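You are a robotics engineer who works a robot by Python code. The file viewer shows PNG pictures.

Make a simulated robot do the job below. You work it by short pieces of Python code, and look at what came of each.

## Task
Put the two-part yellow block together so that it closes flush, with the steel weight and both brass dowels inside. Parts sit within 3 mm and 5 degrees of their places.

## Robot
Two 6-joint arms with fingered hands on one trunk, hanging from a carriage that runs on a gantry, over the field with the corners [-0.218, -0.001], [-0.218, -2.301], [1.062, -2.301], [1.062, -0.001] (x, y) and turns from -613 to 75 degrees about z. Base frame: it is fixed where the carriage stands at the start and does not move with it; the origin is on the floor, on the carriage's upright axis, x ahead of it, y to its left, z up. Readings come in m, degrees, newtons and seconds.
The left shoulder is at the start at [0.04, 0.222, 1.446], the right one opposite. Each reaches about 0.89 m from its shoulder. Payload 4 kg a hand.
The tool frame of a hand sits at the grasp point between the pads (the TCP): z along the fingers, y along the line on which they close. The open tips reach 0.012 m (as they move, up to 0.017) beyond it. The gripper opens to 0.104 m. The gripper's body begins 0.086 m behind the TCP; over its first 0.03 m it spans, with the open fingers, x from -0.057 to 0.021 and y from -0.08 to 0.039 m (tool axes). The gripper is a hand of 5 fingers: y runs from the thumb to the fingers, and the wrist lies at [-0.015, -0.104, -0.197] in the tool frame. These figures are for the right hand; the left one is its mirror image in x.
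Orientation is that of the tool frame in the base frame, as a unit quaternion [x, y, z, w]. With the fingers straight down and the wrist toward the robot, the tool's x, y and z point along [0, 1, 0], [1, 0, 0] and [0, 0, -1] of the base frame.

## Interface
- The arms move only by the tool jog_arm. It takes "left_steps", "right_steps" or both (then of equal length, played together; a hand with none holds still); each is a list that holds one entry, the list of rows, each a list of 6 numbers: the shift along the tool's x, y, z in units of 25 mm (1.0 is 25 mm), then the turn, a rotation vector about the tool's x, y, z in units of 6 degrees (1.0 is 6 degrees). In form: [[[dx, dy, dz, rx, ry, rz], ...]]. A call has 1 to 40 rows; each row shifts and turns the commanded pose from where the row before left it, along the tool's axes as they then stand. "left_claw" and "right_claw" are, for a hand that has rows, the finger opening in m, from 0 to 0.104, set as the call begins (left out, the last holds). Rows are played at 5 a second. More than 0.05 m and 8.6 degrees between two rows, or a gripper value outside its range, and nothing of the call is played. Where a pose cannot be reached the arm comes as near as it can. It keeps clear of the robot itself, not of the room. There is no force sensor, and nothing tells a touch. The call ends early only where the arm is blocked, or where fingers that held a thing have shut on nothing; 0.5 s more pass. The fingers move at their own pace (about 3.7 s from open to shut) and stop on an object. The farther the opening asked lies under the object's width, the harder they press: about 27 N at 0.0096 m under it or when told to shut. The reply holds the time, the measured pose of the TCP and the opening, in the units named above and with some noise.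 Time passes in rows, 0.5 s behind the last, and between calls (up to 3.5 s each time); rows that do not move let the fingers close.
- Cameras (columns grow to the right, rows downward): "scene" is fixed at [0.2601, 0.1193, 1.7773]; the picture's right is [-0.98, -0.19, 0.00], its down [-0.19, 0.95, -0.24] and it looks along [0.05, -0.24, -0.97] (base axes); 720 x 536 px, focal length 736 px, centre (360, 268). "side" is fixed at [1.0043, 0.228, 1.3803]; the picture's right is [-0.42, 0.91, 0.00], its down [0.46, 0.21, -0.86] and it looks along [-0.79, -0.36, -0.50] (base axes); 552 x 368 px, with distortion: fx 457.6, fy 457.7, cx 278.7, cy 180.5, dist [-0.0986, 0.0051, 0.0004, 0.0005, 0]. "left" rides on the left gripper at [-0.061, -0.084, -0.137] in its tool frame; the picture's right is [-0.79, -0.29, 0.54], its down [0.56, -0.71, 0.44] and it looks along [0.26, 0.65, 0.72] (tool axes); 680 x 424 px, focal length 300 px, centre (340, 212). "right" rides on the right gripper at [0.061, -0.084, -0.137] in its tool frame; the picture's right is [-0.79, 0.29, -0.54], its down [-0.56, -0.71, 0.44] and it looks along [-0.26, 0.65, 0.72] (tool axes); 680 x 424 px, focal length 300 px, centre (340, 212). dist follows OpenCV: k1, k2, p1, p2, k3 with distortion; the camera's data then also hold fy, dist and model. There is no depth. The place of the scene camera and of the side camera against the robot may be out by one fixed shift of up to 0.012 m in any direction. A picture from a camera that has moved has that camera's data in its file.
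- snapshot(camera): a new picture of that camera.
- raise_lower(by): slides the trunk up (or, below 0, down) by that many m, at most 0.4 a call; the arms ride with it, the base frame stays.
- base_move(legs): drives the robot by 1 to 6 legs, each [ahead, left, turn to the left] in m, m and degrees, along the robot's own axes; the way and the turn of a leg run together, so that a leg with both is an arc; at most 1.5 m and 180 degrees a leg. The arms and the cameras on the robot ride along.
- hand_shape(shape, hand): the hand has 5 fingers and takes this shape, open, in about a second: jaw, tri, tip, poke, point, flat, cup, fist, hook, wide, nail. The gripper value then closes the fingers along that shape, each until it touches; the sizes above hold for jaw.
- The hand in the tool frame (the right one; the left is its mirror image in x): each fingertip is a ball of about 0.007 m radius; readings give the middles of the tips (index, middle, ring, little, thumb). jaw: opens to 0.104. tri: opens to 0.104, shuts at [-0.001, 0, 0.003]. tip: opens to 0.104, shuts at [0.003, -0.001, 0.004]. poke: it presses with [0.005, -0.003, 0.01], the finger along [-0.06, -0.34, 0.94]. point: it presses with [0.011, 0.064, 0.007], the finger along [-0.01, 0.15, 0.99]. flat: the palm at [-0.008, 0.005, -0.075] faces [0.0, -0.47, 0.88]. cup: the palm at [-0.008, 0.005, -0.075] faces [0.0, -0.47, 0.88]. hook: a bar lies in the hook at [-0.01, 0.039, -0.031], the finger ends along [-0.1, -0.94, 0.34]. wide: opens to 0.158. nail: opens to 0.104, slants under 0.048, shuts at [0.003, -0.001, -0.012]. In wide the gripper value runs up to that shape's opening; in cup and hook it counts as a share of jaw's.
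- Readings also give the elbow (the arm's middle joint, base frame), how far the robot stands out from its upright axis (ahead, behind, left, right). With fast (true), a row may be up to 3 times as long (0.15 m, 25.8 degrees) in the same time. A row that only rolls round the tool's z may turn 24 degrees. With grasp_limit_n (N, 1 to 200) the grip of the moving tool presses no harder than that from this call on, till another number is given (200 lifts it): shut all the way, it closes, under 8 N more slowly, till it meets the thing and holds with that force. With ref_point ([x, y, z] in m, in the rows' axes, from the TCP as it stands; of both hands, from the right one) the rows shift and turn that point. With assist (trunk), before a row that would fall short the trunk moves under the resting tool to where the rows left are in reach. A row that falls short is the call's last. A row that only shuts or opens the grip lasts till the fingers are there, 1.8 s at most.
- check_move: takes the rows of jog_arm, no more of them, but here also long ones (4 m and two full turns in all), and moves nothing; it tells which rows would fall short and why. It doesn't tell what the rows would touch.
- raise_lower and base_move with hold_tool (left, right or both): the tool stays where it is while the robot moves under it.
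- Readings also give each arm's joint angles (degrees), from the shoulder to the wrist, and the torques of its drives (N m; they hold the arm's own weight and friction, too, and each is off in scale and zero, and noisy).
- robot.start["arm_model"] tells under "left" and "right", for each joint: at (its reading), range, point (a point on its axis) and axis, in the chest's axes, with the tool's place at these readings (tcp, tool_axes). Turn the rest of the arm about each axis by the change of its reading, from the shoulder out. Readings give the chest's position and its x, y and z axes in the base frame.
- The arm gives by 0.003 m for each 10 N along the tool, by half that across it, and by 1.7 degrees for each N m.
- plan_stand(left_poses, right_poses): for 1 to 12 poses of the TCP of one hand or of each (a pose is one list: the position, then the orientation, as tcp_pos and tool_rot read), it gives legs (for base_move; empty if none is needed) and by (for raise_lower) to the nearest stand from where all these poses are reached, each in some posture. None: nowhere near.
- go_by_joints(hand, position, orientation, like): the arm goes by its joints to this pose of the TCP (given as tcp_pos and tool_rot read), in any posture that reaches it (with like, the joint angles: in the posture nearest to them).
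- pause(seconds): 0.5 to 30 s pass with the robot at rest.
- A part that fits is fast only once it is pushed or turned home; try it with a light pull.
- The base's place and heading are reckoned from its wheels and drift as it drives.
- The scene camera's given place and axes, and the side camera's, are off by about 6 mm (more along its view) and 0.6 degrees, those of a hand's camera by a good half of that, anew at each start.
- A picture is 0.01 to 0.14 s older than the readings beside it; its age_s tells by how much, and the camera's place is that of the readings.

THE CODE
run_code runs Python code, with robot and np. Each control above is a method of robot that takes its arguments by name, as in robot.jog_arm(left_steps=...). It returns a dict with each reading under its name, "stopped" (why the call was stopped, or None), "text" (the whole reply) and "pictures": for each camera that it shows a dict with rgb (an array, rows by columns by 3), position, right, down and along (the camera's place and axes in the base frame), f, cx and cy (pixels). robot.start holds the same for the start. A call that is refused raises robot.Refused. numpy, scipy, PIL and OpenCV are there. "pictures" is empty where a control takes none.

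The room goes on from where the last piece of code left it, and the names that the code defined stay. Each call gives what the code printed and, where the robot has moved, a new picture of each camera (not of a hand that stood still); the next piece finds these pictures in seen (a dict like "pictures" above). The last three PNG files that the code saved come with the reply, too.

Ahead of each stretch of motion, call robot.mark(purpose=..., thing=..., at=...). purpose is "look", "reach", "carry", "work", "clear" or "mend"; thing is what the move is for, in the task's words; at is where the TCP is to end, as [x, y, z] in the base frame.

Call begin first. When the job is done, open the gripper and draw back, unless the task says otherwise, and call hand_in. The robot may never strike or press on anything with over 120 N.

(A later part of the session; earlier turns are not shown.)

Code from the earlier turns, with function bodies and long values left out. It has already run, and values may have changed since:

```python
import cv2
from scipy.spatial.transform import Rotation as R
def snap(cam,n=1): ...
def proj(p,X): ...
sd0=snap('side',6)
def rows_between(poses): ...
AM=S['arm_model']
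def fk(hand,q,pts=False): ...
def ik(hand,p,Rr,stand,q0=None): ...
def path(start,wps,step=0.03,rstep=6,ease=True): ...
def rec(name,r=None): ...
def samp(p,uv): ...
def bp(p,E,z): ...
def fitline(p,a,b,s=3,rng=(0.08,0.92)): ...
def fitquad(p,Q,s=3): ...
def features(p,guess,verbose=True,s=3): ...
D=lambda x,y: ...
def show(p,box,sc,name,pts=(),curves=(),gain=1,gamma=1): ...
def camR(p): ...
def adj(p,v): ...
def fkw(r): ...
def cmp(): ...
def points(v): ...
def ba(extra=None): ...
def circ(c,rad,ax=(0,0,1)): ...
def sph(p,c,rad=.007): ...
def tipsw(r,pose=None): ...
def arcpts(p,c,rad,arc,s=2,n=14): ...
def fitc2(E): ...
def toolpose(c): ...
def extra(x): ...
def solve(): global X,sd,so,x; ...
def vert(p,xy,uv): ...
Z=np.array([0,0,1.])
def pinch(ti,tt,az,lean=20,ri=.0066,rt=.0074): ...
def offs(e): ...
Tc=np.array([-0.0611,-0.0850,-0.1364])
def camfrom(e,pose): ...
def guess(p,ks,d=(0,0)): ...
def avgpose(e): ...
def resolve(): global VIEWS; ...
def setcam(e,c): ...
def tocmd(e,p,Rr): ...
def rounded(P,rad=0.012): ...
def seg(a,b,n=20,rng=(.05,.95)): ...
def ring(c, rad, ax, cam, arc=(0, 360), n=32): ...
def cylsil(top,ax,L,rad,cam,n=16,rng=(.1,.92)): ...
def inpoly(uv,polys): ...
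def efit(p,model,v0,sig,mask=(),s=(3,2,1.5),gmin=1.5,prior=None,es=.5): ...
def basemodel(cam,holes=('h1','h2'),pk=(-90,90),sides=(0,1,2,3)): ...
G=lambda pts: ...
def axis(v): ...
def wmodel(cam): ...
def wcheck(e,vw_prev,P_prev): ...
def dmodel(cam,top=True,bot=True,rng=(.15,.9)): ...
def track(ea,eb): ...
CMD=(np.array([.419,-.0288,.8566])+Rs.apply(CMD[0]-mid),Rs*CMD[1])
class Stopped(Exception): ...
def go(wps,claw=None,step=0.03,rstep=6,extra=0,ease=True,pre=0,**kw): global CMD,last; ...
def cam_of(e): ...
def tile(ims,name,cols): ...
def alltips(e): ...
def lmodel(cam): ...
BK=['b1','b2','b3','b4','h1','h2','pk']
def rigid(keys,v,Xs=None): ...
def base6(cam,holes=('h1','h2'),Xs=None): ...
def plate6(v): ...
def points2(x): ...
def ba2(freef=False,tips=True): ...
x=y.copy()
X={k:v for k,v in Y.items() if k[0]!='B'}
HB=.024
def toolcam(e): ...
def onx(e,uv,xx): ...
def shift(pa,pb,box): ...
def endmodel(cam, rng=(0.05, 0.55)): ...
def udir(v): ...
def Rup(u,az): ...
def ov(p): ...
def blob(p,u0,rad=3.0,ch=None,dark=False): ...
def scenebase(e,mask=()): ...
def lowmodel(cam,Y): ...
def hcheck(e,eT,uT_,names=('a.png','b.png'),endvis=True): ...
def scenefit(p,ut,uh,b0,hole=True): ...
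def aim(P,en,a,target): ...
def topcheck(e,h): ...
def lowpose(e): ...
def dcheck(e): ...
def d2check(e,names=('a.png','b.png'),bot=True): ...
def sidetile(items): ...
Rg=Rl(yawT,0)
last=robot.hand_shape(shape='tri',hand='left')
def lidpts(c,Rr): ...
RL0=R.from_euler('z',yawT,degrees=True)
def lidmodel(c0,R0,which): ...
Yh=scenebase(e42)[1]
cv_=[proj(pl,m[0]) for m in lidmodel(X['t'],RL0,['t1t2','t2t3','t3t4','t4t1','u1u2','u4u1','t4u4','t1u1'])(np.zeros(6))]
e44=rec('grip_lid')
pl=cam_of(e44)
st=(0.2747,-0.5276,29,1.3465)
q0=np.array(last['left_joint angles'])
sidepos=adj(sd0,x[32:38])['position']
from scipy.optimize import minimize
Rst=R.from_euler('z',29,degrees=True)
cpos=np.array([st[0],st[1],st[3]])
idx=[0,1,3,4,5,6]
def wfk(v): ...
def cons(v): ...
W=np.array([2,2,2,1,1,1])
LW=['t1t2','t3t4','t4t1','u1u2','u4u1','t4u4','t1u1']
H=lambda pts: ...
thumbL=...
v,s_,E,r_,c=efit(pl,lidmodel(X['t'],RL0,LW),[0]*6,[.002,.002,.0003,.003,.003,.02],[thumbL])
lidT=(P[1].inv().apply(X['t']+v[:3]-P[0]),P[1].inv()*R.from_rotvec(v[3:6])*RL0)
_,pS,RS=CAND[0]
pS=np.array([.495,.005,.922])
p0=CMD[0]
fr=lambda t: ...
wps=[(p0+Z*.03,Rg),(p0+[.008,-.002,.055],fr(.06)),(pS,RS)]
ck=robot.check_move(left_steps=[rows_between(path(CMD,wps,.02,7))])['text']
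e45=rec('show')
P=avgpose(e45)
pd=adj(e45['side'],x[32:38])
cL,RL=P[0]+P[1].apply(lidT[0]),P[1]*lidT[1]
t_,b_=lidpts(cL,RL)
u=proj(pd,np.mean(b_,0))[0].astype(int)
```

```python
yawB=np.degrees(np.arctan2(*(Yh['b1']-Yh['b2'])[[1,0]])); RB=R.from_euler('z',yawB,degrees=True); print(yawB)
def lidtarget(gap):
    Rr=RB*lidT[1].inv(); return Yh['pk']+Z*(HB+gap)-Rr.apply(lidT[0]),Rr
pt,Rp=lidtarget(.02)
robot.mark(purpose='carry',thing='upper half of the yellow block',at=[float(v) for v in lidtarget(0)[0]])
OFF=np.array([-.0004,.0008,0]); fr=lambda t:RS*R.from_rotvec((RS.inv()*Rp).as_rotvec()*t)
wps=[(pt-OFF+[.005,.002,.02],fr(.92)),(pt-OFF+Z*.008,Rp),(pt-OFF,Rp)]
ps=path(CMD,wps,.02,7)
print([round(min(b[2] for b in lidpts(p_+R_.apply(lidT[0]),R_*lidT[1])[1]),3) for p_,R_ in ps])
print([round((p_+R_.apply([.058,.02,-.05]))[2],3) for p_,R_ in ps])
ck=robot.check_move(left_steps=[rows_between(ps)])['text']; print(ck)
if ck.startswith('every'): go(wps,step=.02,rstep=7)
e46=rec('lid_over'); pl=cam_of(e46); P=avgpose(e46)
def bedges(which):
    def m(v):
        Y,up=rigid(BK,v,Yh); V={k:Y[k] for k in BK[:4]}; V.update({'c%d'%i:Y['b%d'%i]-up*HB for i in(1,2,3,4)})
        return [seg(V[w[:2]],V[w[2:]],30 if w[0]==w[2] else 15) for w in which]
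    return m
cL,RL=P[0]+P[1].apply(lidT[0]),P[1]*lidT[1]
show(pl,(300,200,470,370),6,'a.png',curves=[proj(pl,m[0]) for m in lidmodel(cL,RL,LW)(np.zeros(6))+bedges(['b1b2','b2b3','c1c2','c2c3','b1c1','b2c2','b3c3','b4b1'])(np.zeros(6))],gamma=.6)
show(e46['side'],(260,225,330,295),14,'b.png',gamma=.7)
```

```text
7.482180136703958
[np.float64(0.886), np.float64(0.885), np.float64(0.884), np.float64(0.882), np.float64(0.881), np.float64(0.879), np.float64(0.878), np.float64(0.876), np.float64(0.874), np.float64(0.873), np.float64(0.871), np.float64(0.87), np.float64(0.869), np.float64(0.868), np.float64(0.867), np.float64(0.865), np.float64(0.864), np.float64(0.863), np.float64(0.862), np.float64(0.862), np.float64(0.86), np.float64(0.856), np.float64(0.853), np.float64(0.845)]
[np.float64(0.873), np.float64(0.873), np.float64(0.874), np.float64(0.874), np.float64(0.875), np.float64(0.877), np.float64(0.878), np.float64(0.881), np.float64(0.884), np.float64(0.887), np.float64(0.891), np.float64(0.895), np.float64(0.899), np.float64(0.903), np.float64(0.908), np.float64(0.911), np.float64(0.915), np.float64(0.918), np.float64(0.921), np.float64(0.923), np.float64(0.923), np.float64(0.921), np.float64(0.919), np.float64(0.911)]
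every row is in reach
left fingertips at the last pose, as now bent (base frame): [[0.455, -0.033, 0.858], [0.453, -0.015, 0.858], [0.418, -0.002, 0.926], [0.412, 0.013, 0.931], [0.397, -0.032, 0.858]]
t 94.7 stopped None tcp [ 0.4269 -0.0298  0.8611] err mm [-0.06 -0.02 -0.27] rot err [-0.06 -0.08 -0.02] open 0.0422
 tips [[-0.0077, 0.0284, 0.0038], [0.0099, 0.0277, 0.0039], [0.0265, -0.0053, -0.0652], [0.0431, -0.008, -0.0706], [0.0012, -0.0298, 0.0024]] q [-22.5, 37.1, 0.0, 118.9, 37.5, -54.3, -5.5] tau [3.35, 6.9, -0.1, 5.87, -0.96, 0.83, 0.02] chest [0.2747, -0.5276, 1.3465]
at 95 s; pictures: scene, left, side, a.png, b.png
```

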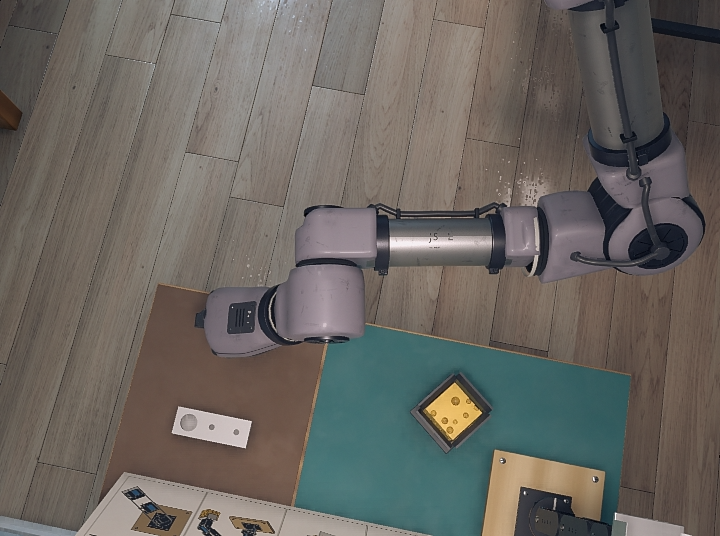

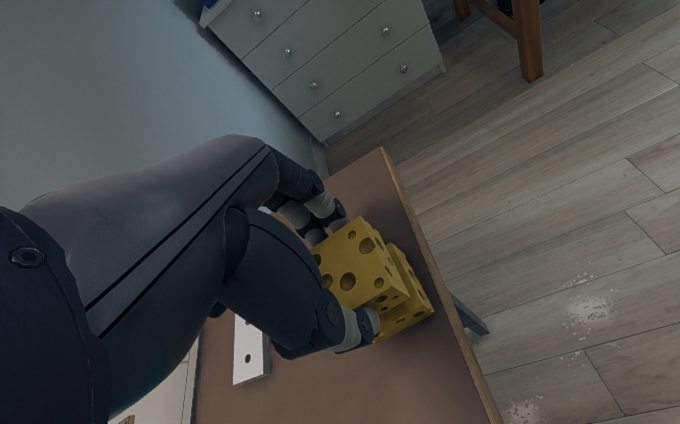

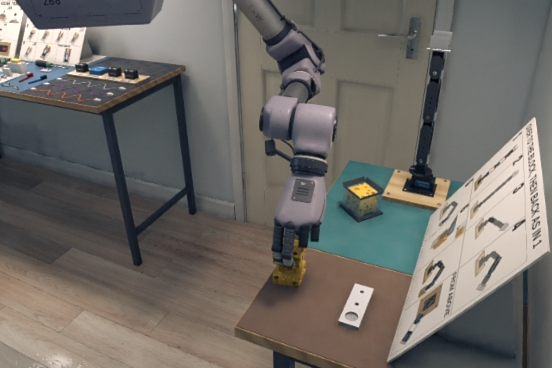

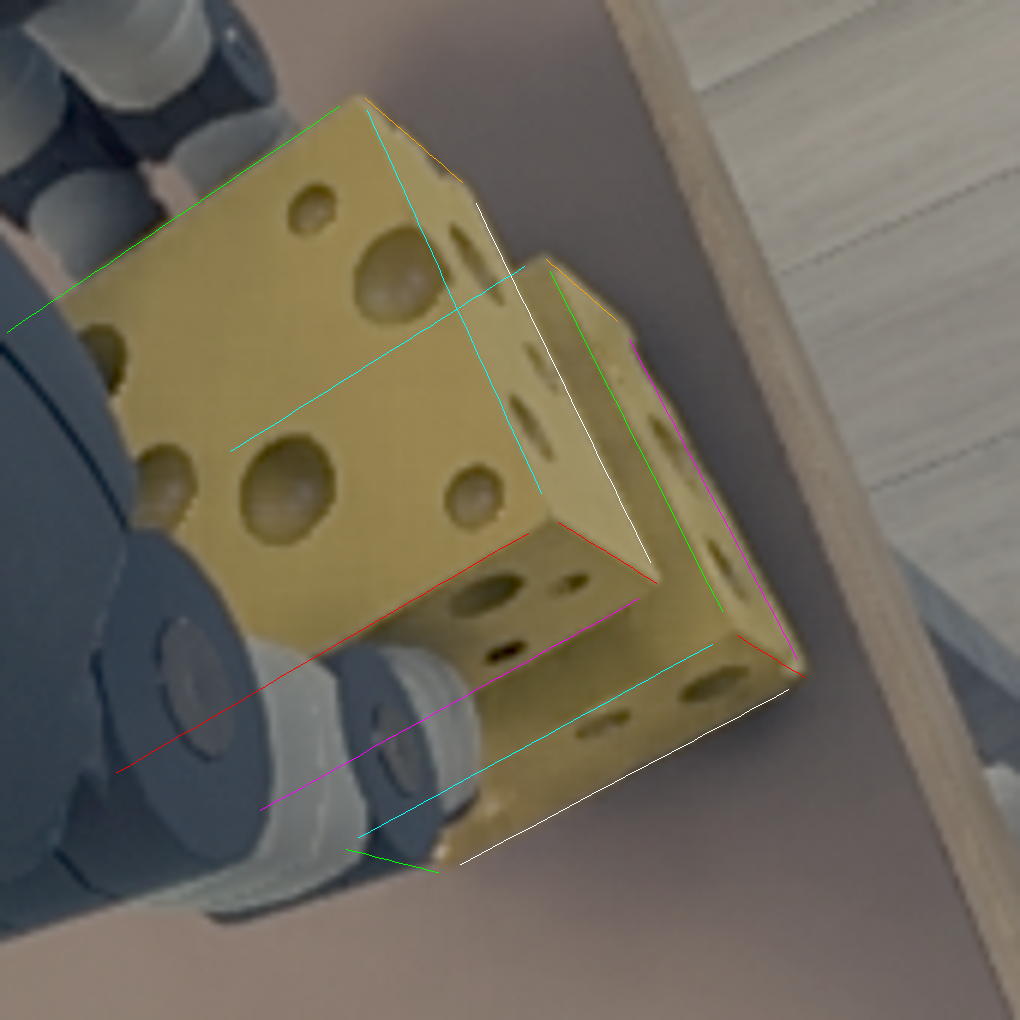

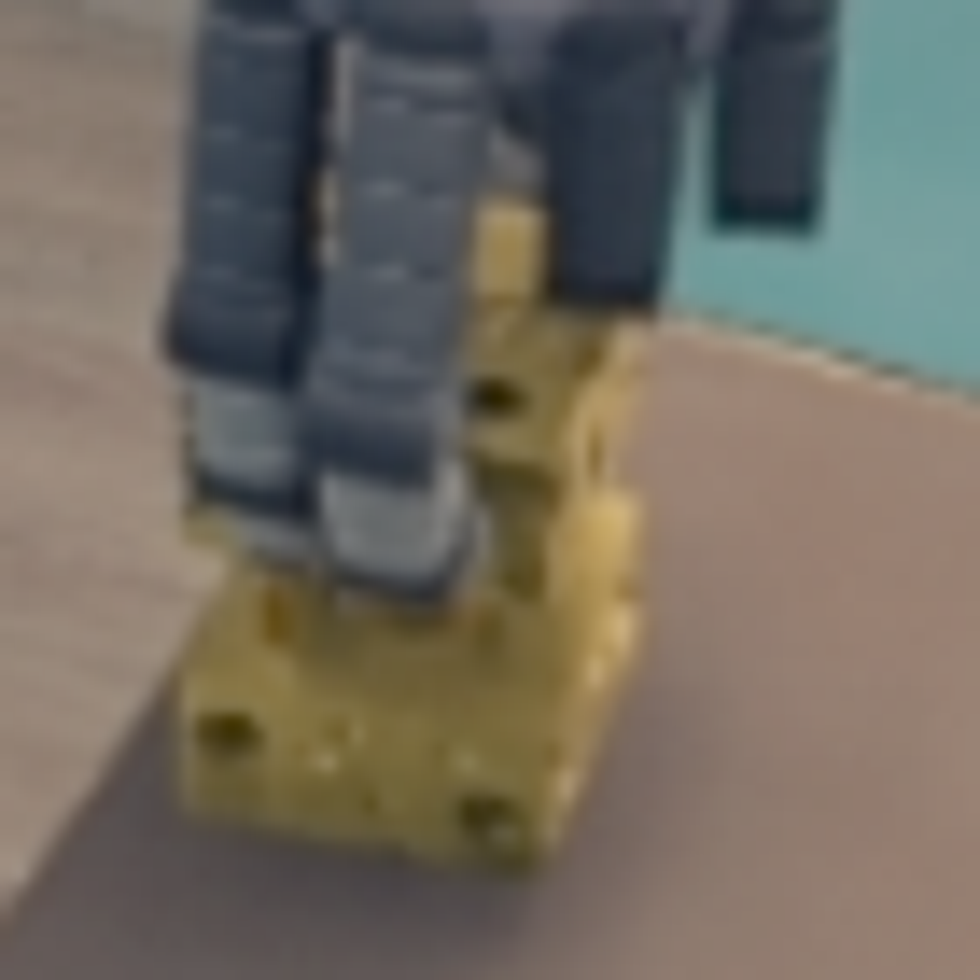

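```python
def lidcheck(e,name='a.png',low=True,lw=LW):
    pl=cam_of(e); P=avgpose(e); cL,RL=P[0]+P[1].apply(lidT[0]),P[1]*lidT[1]
    v,s_,E,r_,c=efit(pl,lidmodel(cL,RL,lw),[0]*6,[.0006,.0006,.0003,.008,.005,.008],[thumbL],s=(1.5,1.2,1),gmin=1); print('lid in hand',v*1000,r_)
    if not low: return
    t_,b_=lidpts(cL,RL); hull=cv2.convexHull(proj(pl,np.array(t_+b_)).astype(np.float32))[:,0]; hull=hull+(hull-hull.mean(0))/np.linalg.norm(hull-hull.mean(0),axis=1)[:,None]*2.5
    vb,sb,Eb,rb,cb=efit(pl,bedges(['b1b2','b2b3','c1c2','c2c3','b1c1','b2c2','b4b1']),[0]*6,[.001,.001,.0005,.002,.002,.004],[thumbL,hull],s=(2,1.2,1),gmin=1); print('base',vb*1000,sb*1000,rb)
    RL2=R.from_rotvec(v[3:])*RL; RB2=R.from_rotvec(vb[3:])*RB
    d=cL+v[:3]-RL2.apply(Z)*HB-Yh['pk']-vb[:3]; w=(RL2*RB2.inv()).as_rotvec(); print('lid bottom - base top',d*1000,'rot',np.degrees(w),'off',(P[0]-vb[:3]-CMD[0])*1000)
    show(pl,(310,205,450,355),7,name,np.r_[E,Eb],c+cb,gamma=.6)
    pd=adj(e['side'],x[32:38]); t_,b_=lidpts(Yh['pk']+d+Z*HB,R.from_rotvec(w)*RB)
    show(pd,(265,240,315,295),18,'b.png',curves=[proj(pd,np.array([t_[3],b_[3],b_[2],b_[1],t_[1]])),proj(pd,np.array([Yh['b1']-Z*HB,Yh['b1'],Yh['b4'],Yh['b3'],Yh['b3']-Z*HB]))],gamma=.7)
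    return d,w
lidcheck(e45,low=False); lidcheck(e44,low=False)
d,w=lidcheck(e46)
```

```text
lid in hand [-0.0419 -0.1197  0.1176 -7.9513 -5.9643  2.8551] 0.09941639162741153
lid in hand [ 0.0009 -0.092   0.1738  2.5379  2.1501 -0.6653] 0.09889975690619368
lid in hand [-0.1869 -0.0788  0.098  -5.227   0.6794  4.7242] 0.09980446765815425
base [ 0.1746 -0.4913  0.1044 -1.2857  0.3325  1.3893] [0.1428 0.1092 0.4353 1.7887 1.817  1.8991] 0.10304894516853973
lid bottom - base top [-0.539  -0.1719 20.4896] rot [-0.3592  0.0191  0.1016] off [-0.7357  0.8701  0.3898]
at 95 s; pictures: a.png, b.png
```

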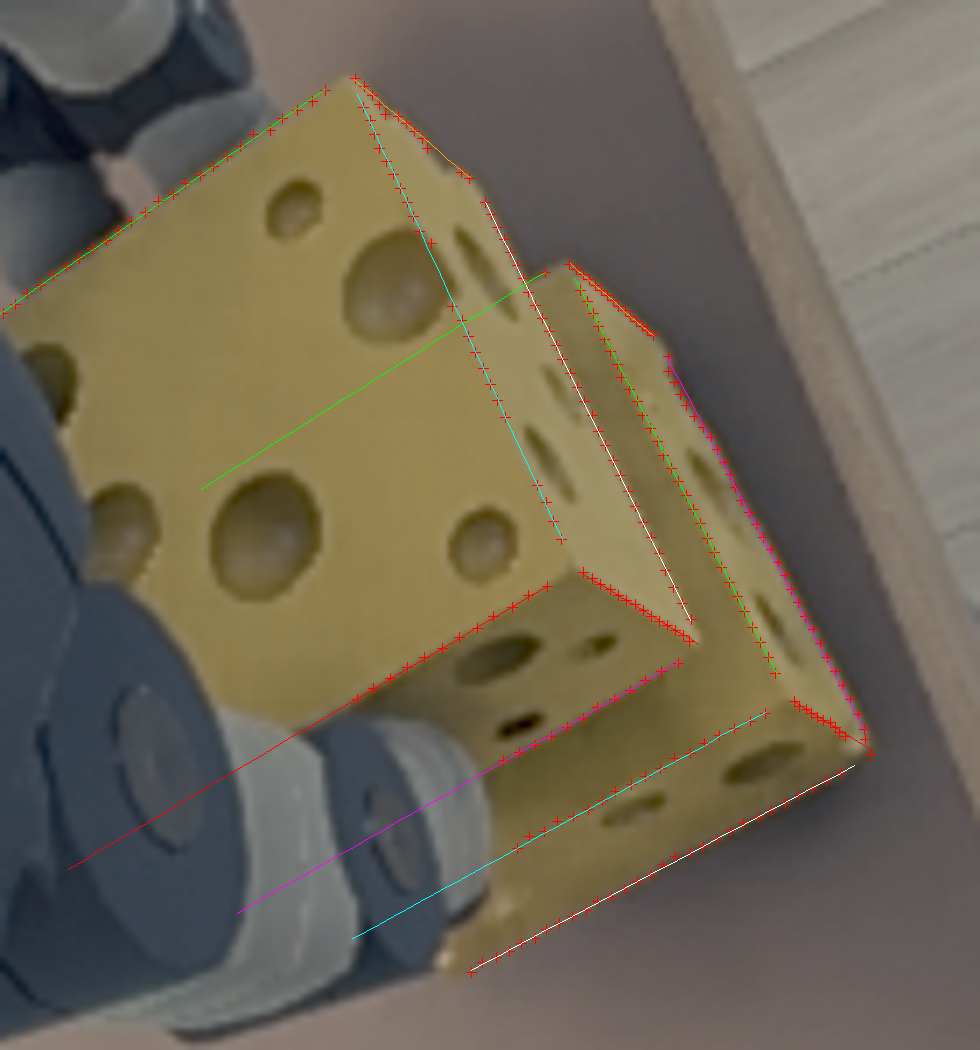

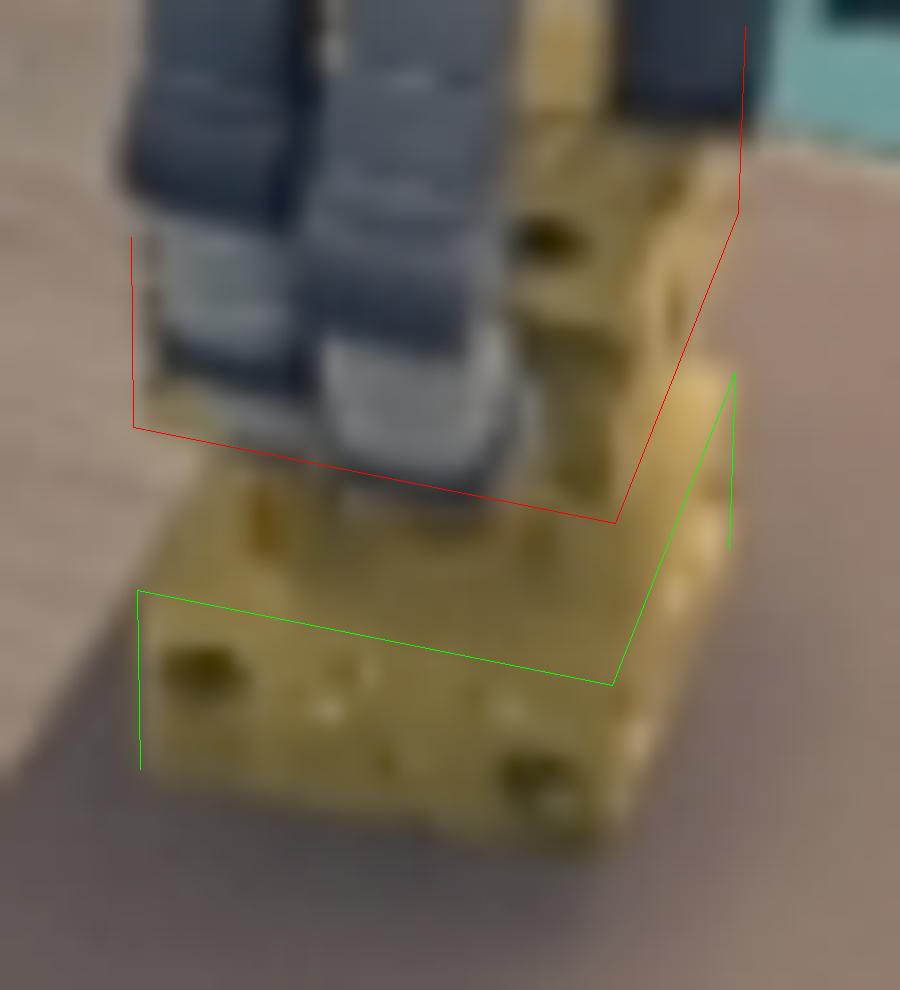

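```python
def lidmove(d,w,gap,k=1):
    dR=R.from_rotvec(-w*k); bot=CMD[0]+CMD[1].apply(lidT[0]-lidT[1].apply(Z)*HB)
    return bot+np.r_[-d[:2],gap-d[2]]+dR.apply(CMD[0]-bot),dR*CMD[1]
go([lidmove(d,w,.0133,.8)],step=.003)
e47=rec('lid_13'); d,w=lidcheck(e47)
```

```text
t 96.0 stopped None tcp [ 0.427  -0.0279  0.8546] err mm [-0.49  1.79  0.42] rot err [ 0.12  0.13 -0.1 ] open 0.0422
 tips [[-0.0077, 0.0284, 0.0038], [0.0099, 0.0277, 0.0039], [0.0265, -0.0053, -0.0652], [0.0431, -0.008, -0.0706], [0.0012, -0.0298, 0.0024]] q [-22.1, 35.5, 0.0, 117.9, 36.6, -54.3, -6.9] tau [3.23, 7.06, -0.01, 6.11, -0.91, 0.68, -0.02] chest [0.2747, -0.5276, 1.3465]
lid in hand [-0.1932 -0.0955  0.0884 -4.8226  1.2288  4.5979] 0.09912008166779471
base [ 0.3549  0.0737  0.1971 -1.1447  0.511   0.9144] [0.1514 0.1172 0.4502 1.7853 1.8168 1.925 ] 0.10363044864749411
lid bottom - base top [-0.3307  0.1537 13.2777] rot [0.1505 0.1785 0.0966] off [-1.0023  0.9713  0.3782]
at 96 s; pictures: scene, left, side, a.png, b.png
```

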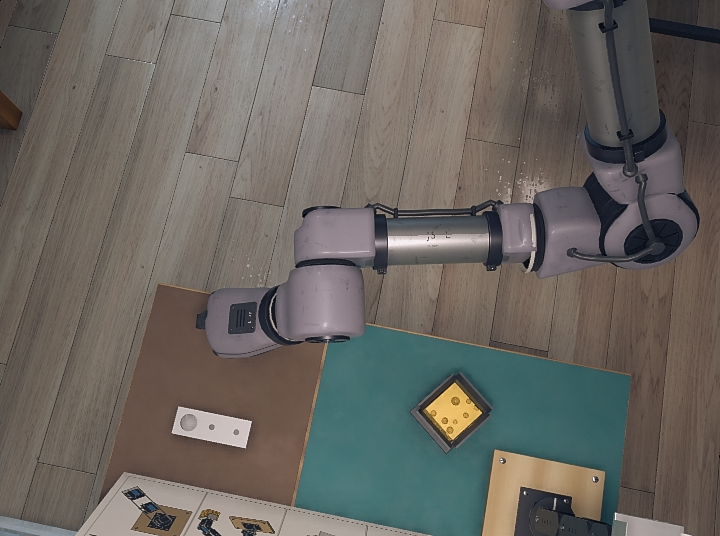

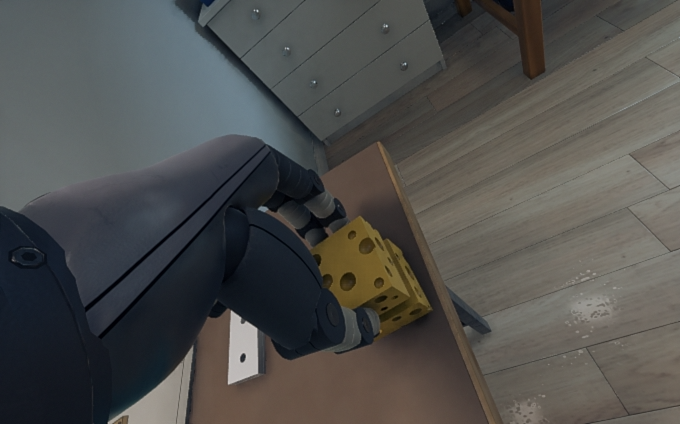

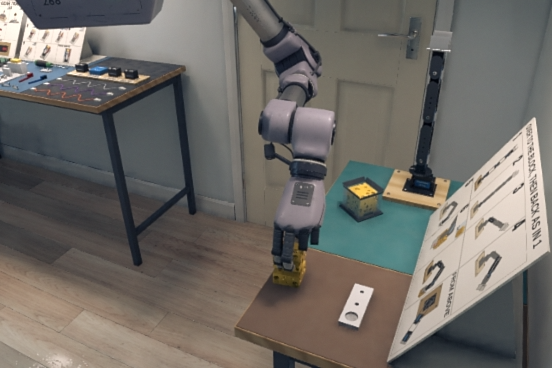

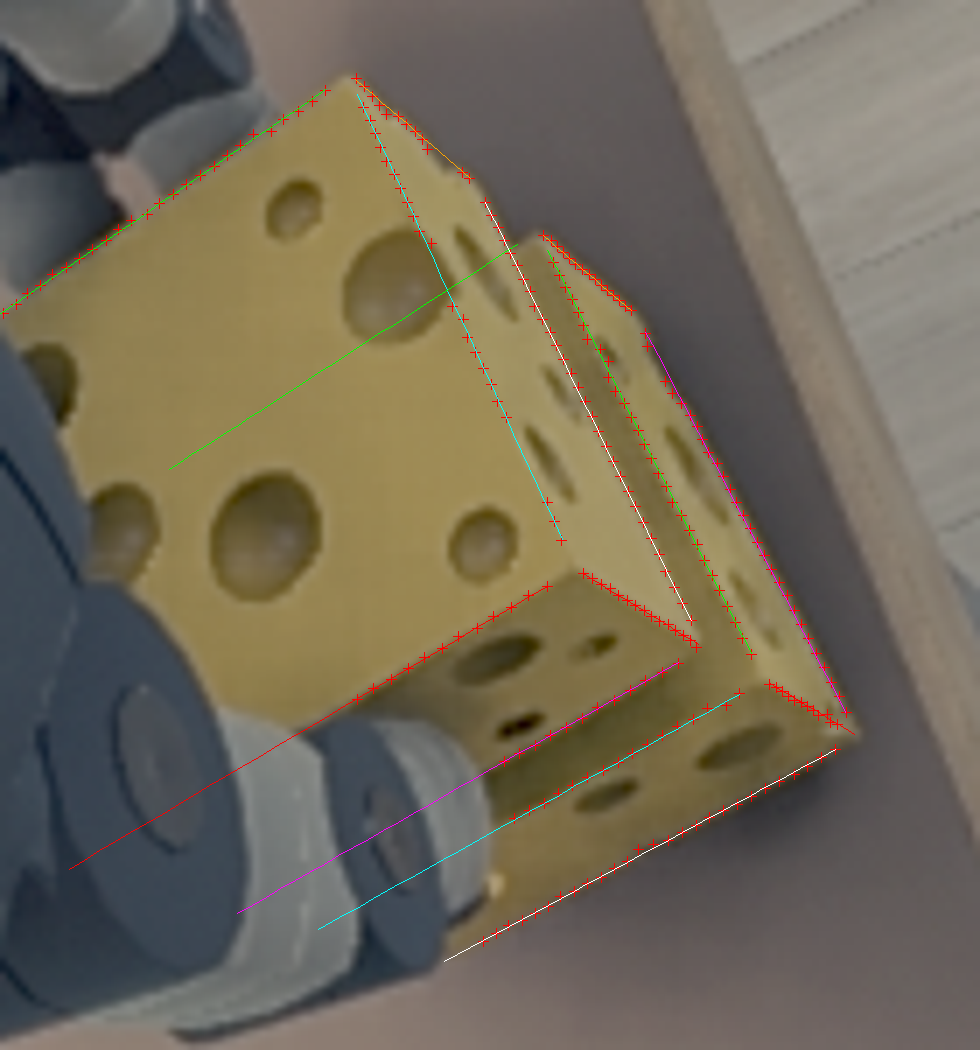

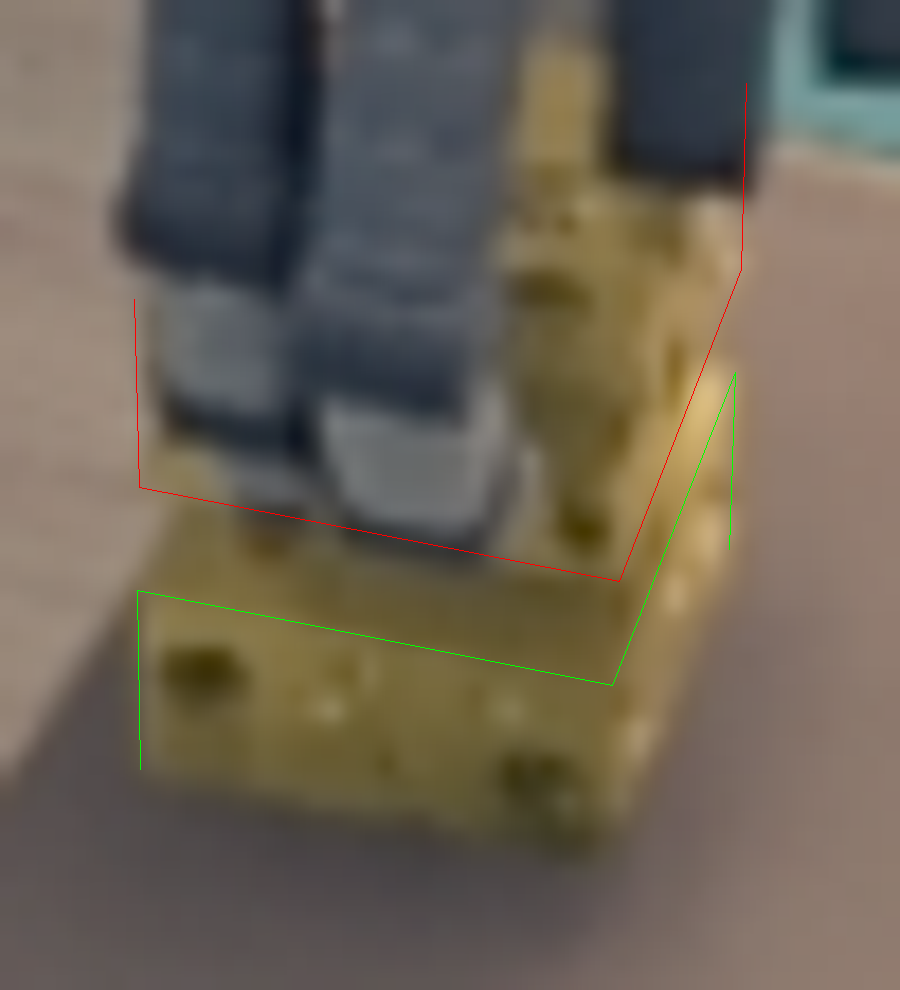

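```python
t1=lidmove(d,w,.0126,.5); t2=(t1[0]-Z*.0046,t1[1])
go([t1,t2],step=.0011,ease=False)
e48=rec('lid_8'); d,w=lidcheck(e48); print(shift(e47['left'],e48['left'],(335,235,385,292)))
```

```text
t 97.4 stopped None tcp [ 0.4268 -0.0282  0.8483] err mm [-1.    1.63 -0.6 ] rot err [ 0.2   0.22 -0.05] open 0.0412
 tips [[-0.0077, 0.0284, 0.0038], [0.0099, 0.0277, 0.0039], [0.0272, -0.0039, -0.0647], [0.0431, -0.008, -0.0706], [0.0005, -0.0301, 0.0025]] q [-21.8, 34.7, 0.0, 116.9, 36.5, -54.1, -8.0] tau [3.32, 6.47, -0.1, 5.2, -0.77, 0.76, -0.06] chest [0.2747, -0.5276, 1.3465]
lid in hand [ -0.1588   0.4265   0.0908 -34.7492   5.0768  -3.9414] 0.13535632762841793
base [-0.3741 -0.1646  0.2532 -1.4353  0.5595  0.4347] [0.1585 0.1203 0.4477 1.7865 1.8339 1.9491] 0.10493642069934804
lid bottom - base top [-0.2513 -0.0033  7.6602] rot [-1.5474  0.4079 -0.3746] off [-1.1648  1.142   0.0252]
(array([-0.94,  0.12]), 0.943)
at 97 s; pictures: scene, left, side, a.png, b.png
```

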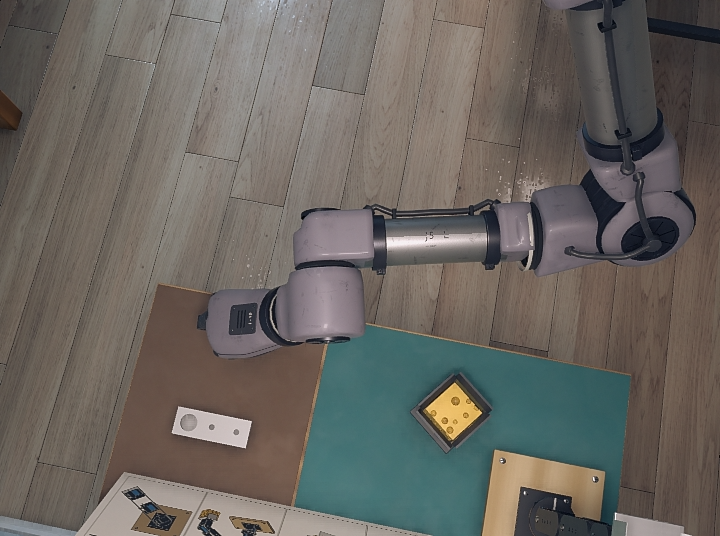

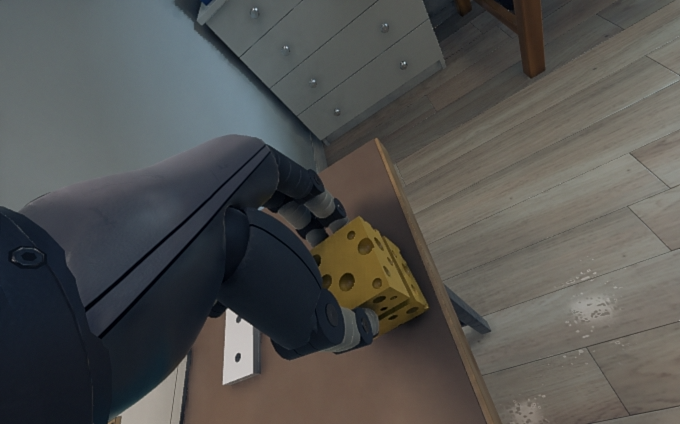

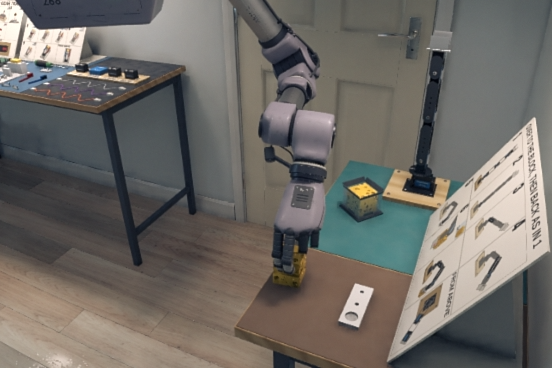

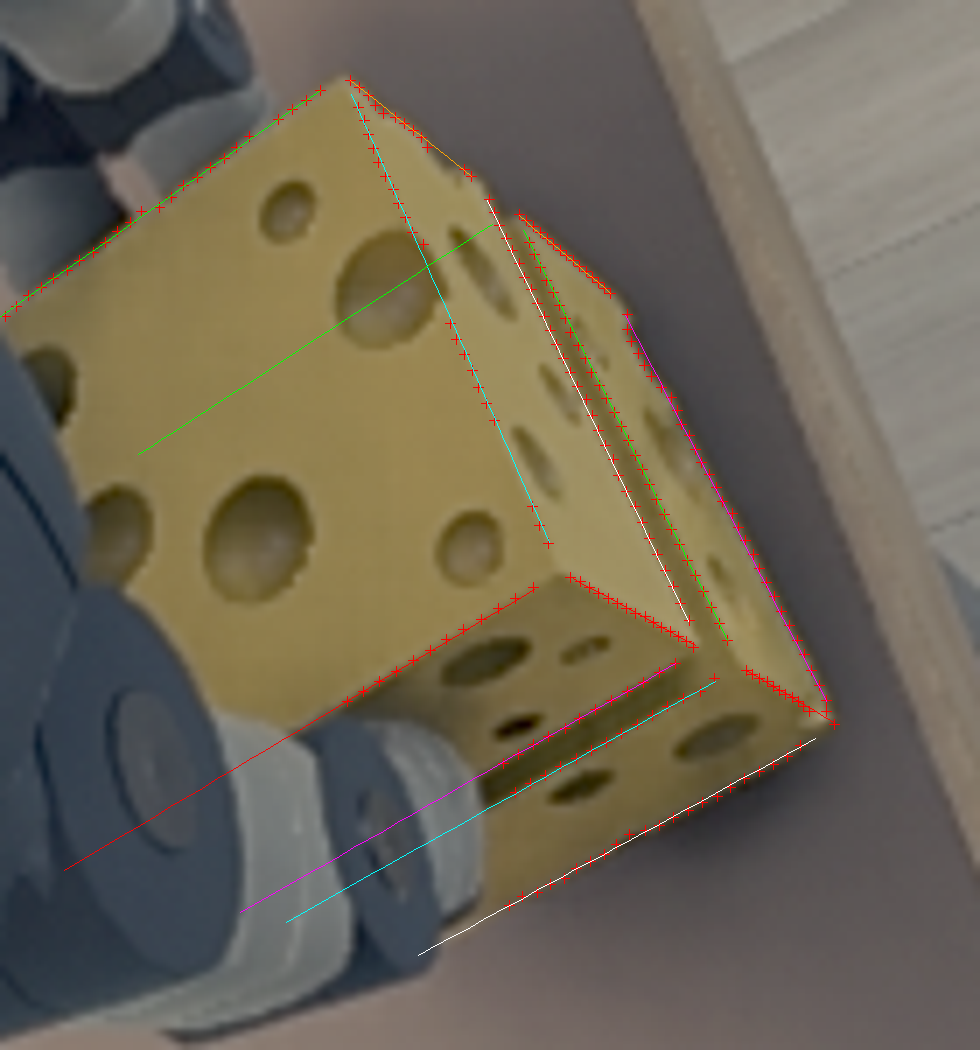

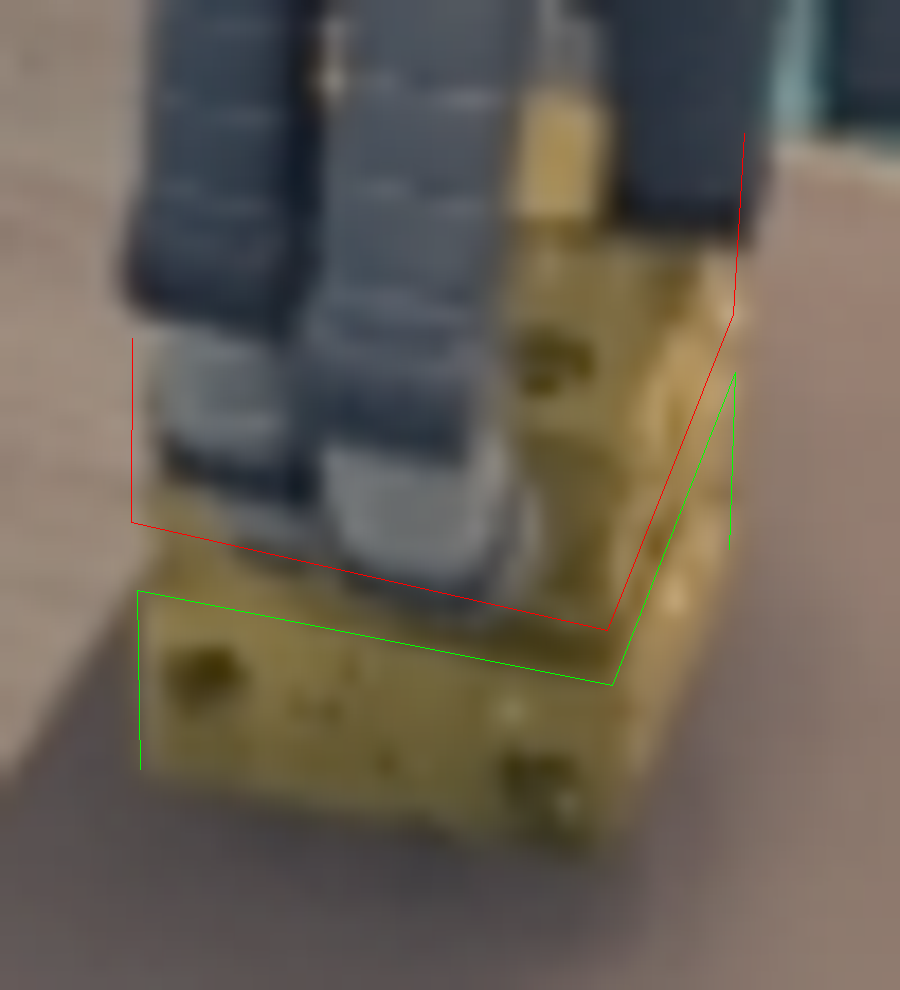

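```python
def relid(e):
    global lidT
    pl=cam_of(e); P=avgpose(e); cL,RL=P[0]+P[1].apply(lidT[0]),P[1]*lidT[1]
    v,s_,E,r_,c=efit(pl,lidmodel(cL,RL,LW),[0]*6,[.001,.001,.0004,.04,.02,.02],[thumbL],s=(2,1.5,1.2,1),gmin=1); print('relid',v*1000,s_*1000,r_)
    lidT=(P[1].inv().apply(cL+v[:3]-P[0]),P[1].inv()*R.from_rotvec(v[3:])*RL)
relid(e48); d,w=lidcheck(e48)
t1=lidmove(d*[0,0,1],w,d[2]-.0005,.85); t2=(t1[0]-Z*.0035,t1[1])
go([t1,t2],step=.0011,rstep=.8,ease=False)
e49=rec('lid_4'); relid(e49); d,w=lidcheck(e49); print(shift(e48['left'],e49['left'],(335,235,385,292)))
```

```text
relid [ -0.2006   0.451    0.1372 -41.6617   7.4106  -3.901 ] [0.1348 0.0946 0.2499 3.1539 3.5398 2.0955] 0.09549845752800572
lid in hand [-0.0218 -0.0128  0.0452 -0.254   0.259   0.166 ] 0.09520140624140437
base [-0.3741 -0.1646  0.2532 -1.4353  0.5595  0.4347] [0.1585 0.1203 0.4477 1.7865 1.8339 1.9491] 0.10493642069934804
lid bottom - base top [-0.3773 -0.1633  7.7579] rot [-1.9582  0.5558 -0.3635] off [-1.1648  1.142   0.0252]
t 98.9 stopped None tcp [ 0.4262 -0.0294  0.8448] err mm [-1.46  0.9  -0.13] rot err [ 0.03  0.15 -0.35] open 0.0416
 tips [[-0.0077, 0.0284, 0.0038], [0.0099, 0.0277, 0.0039], [0.0272, -0.0039, -0.0647], [0.0431, -0.008, -0.0706], [0.0002, -0.0298, 0.0026]] q [-22.2, 33.1, 0.0, 116.8, 34.2, -53.0, -9.0] tau [3.88, 6.26, -0.04, 5.73, -0.91, 0.75, -0.08] chest [0.2747, -0.5276, 1.3465]
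relid [ 0.0234 -0.6438  0.0195 24.2634  7.0085 20.7393] [0.1402 0.1025 0.2512 3.3672 3.6484 2.1779] 0.10882410173460969
lid in hand [ 0.0008  0.0012 -0.0053 -0.0034  0.7179  0.4383] 0.1034130589646676
base [-0.3237 -0.3448  0.0151 -0.6494  1.1411 -0.3755] [0.1697 0.1319 0.4571 1.9385 1.8724 2.2174] 0.1798204443451437
lid bottom - base top [-0.0943 -0.2796  4.3561] rot [0.9854 0.3702 0.8556] off [-0.7746  1.0875  0.6519]
(array([ 1.04, -0.68]), 0.948)
at 99 s; pictures: scene, left, side, a.png, b.png
```

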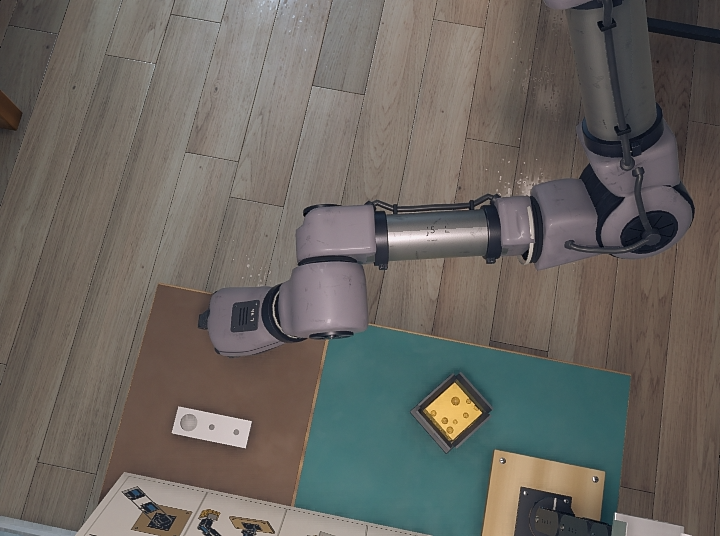

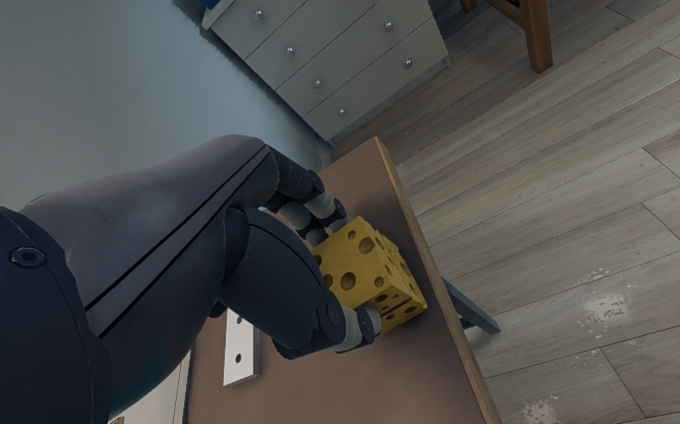

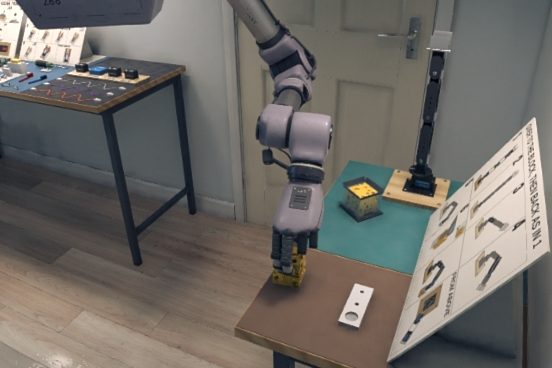

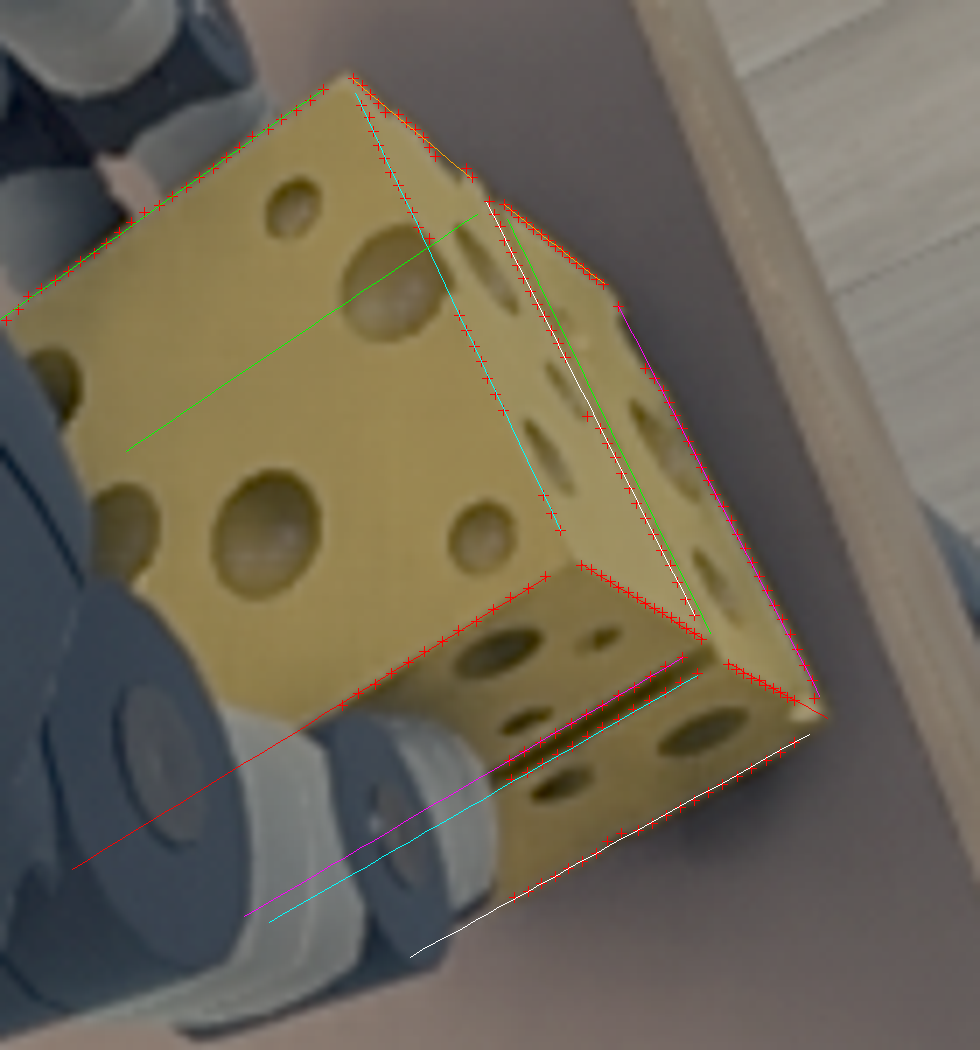

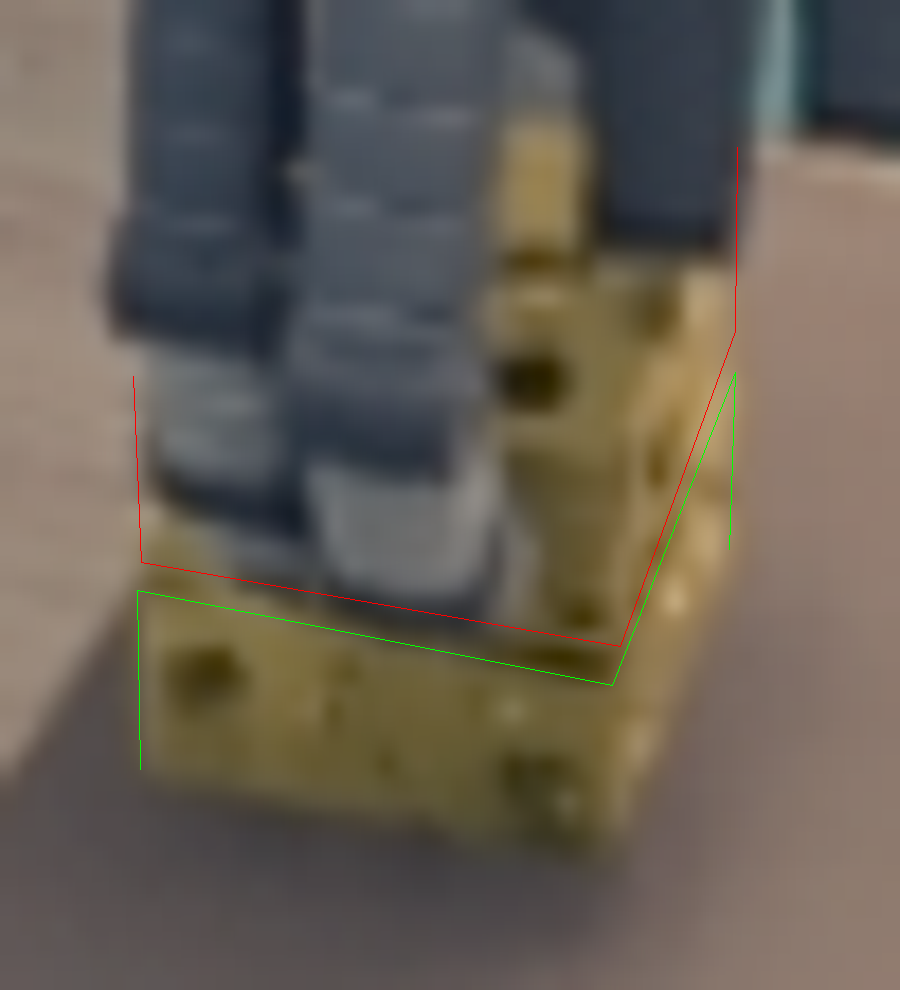

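```python
robot.mark(purpose='work',thing='upper half of the yellow block',at=[float(v) for v in CMD[0]-Z*.0045])
t1=lidmove(d*[0,0,1],w*[1,.5,.6],d[2]-.001,1); t2=(t1[0]-Z*(d[2]-.001+.0018),t1[1])
go([t1,t2],step=.0012,rstep=1.2,ease=False)
e50=rec('lid_0'); print((avgpose(e50)[0]-CMD[0])*1000,shift(e49['left'],e50['left'],(335,235,385,292)))
show(e50['left'],(330,205,440,345),8,'a.png',gamma=.6); show(e50['side'],(265,240,315,295),18,'b.png',gamma=.7)
```

```text
t 100.4 stopped None tcp [ 0.4271 -0.0277  0.8404] err mm [-0.51  2.33  1.63] rot err [0.06 0.1  0.15] open 0.0416
 tips [[-0.0077, 0.0284, 0.0038], [0.0099, 0.0277, 0.0039], [0.0272, -0.0039, -0.0647], [0.0431, -0.008, -0.0706], [0.0008, -0.0305, 0.0029]] q [-21.9, 33.3, 0.0, 115.7, 35.9, -52.3, -9.6] tau [2.58, 5.49, -0.11, 3.25, -0.84, 0.44, -0.14] chest [0.2747, -0.5275, 1.3466]
[-0.3174  1.5534  2.5468] (array([-1.06,  0.2 ]), 0.969)
at 100 s; pictures: scene, left, side, a.png, b.png
```

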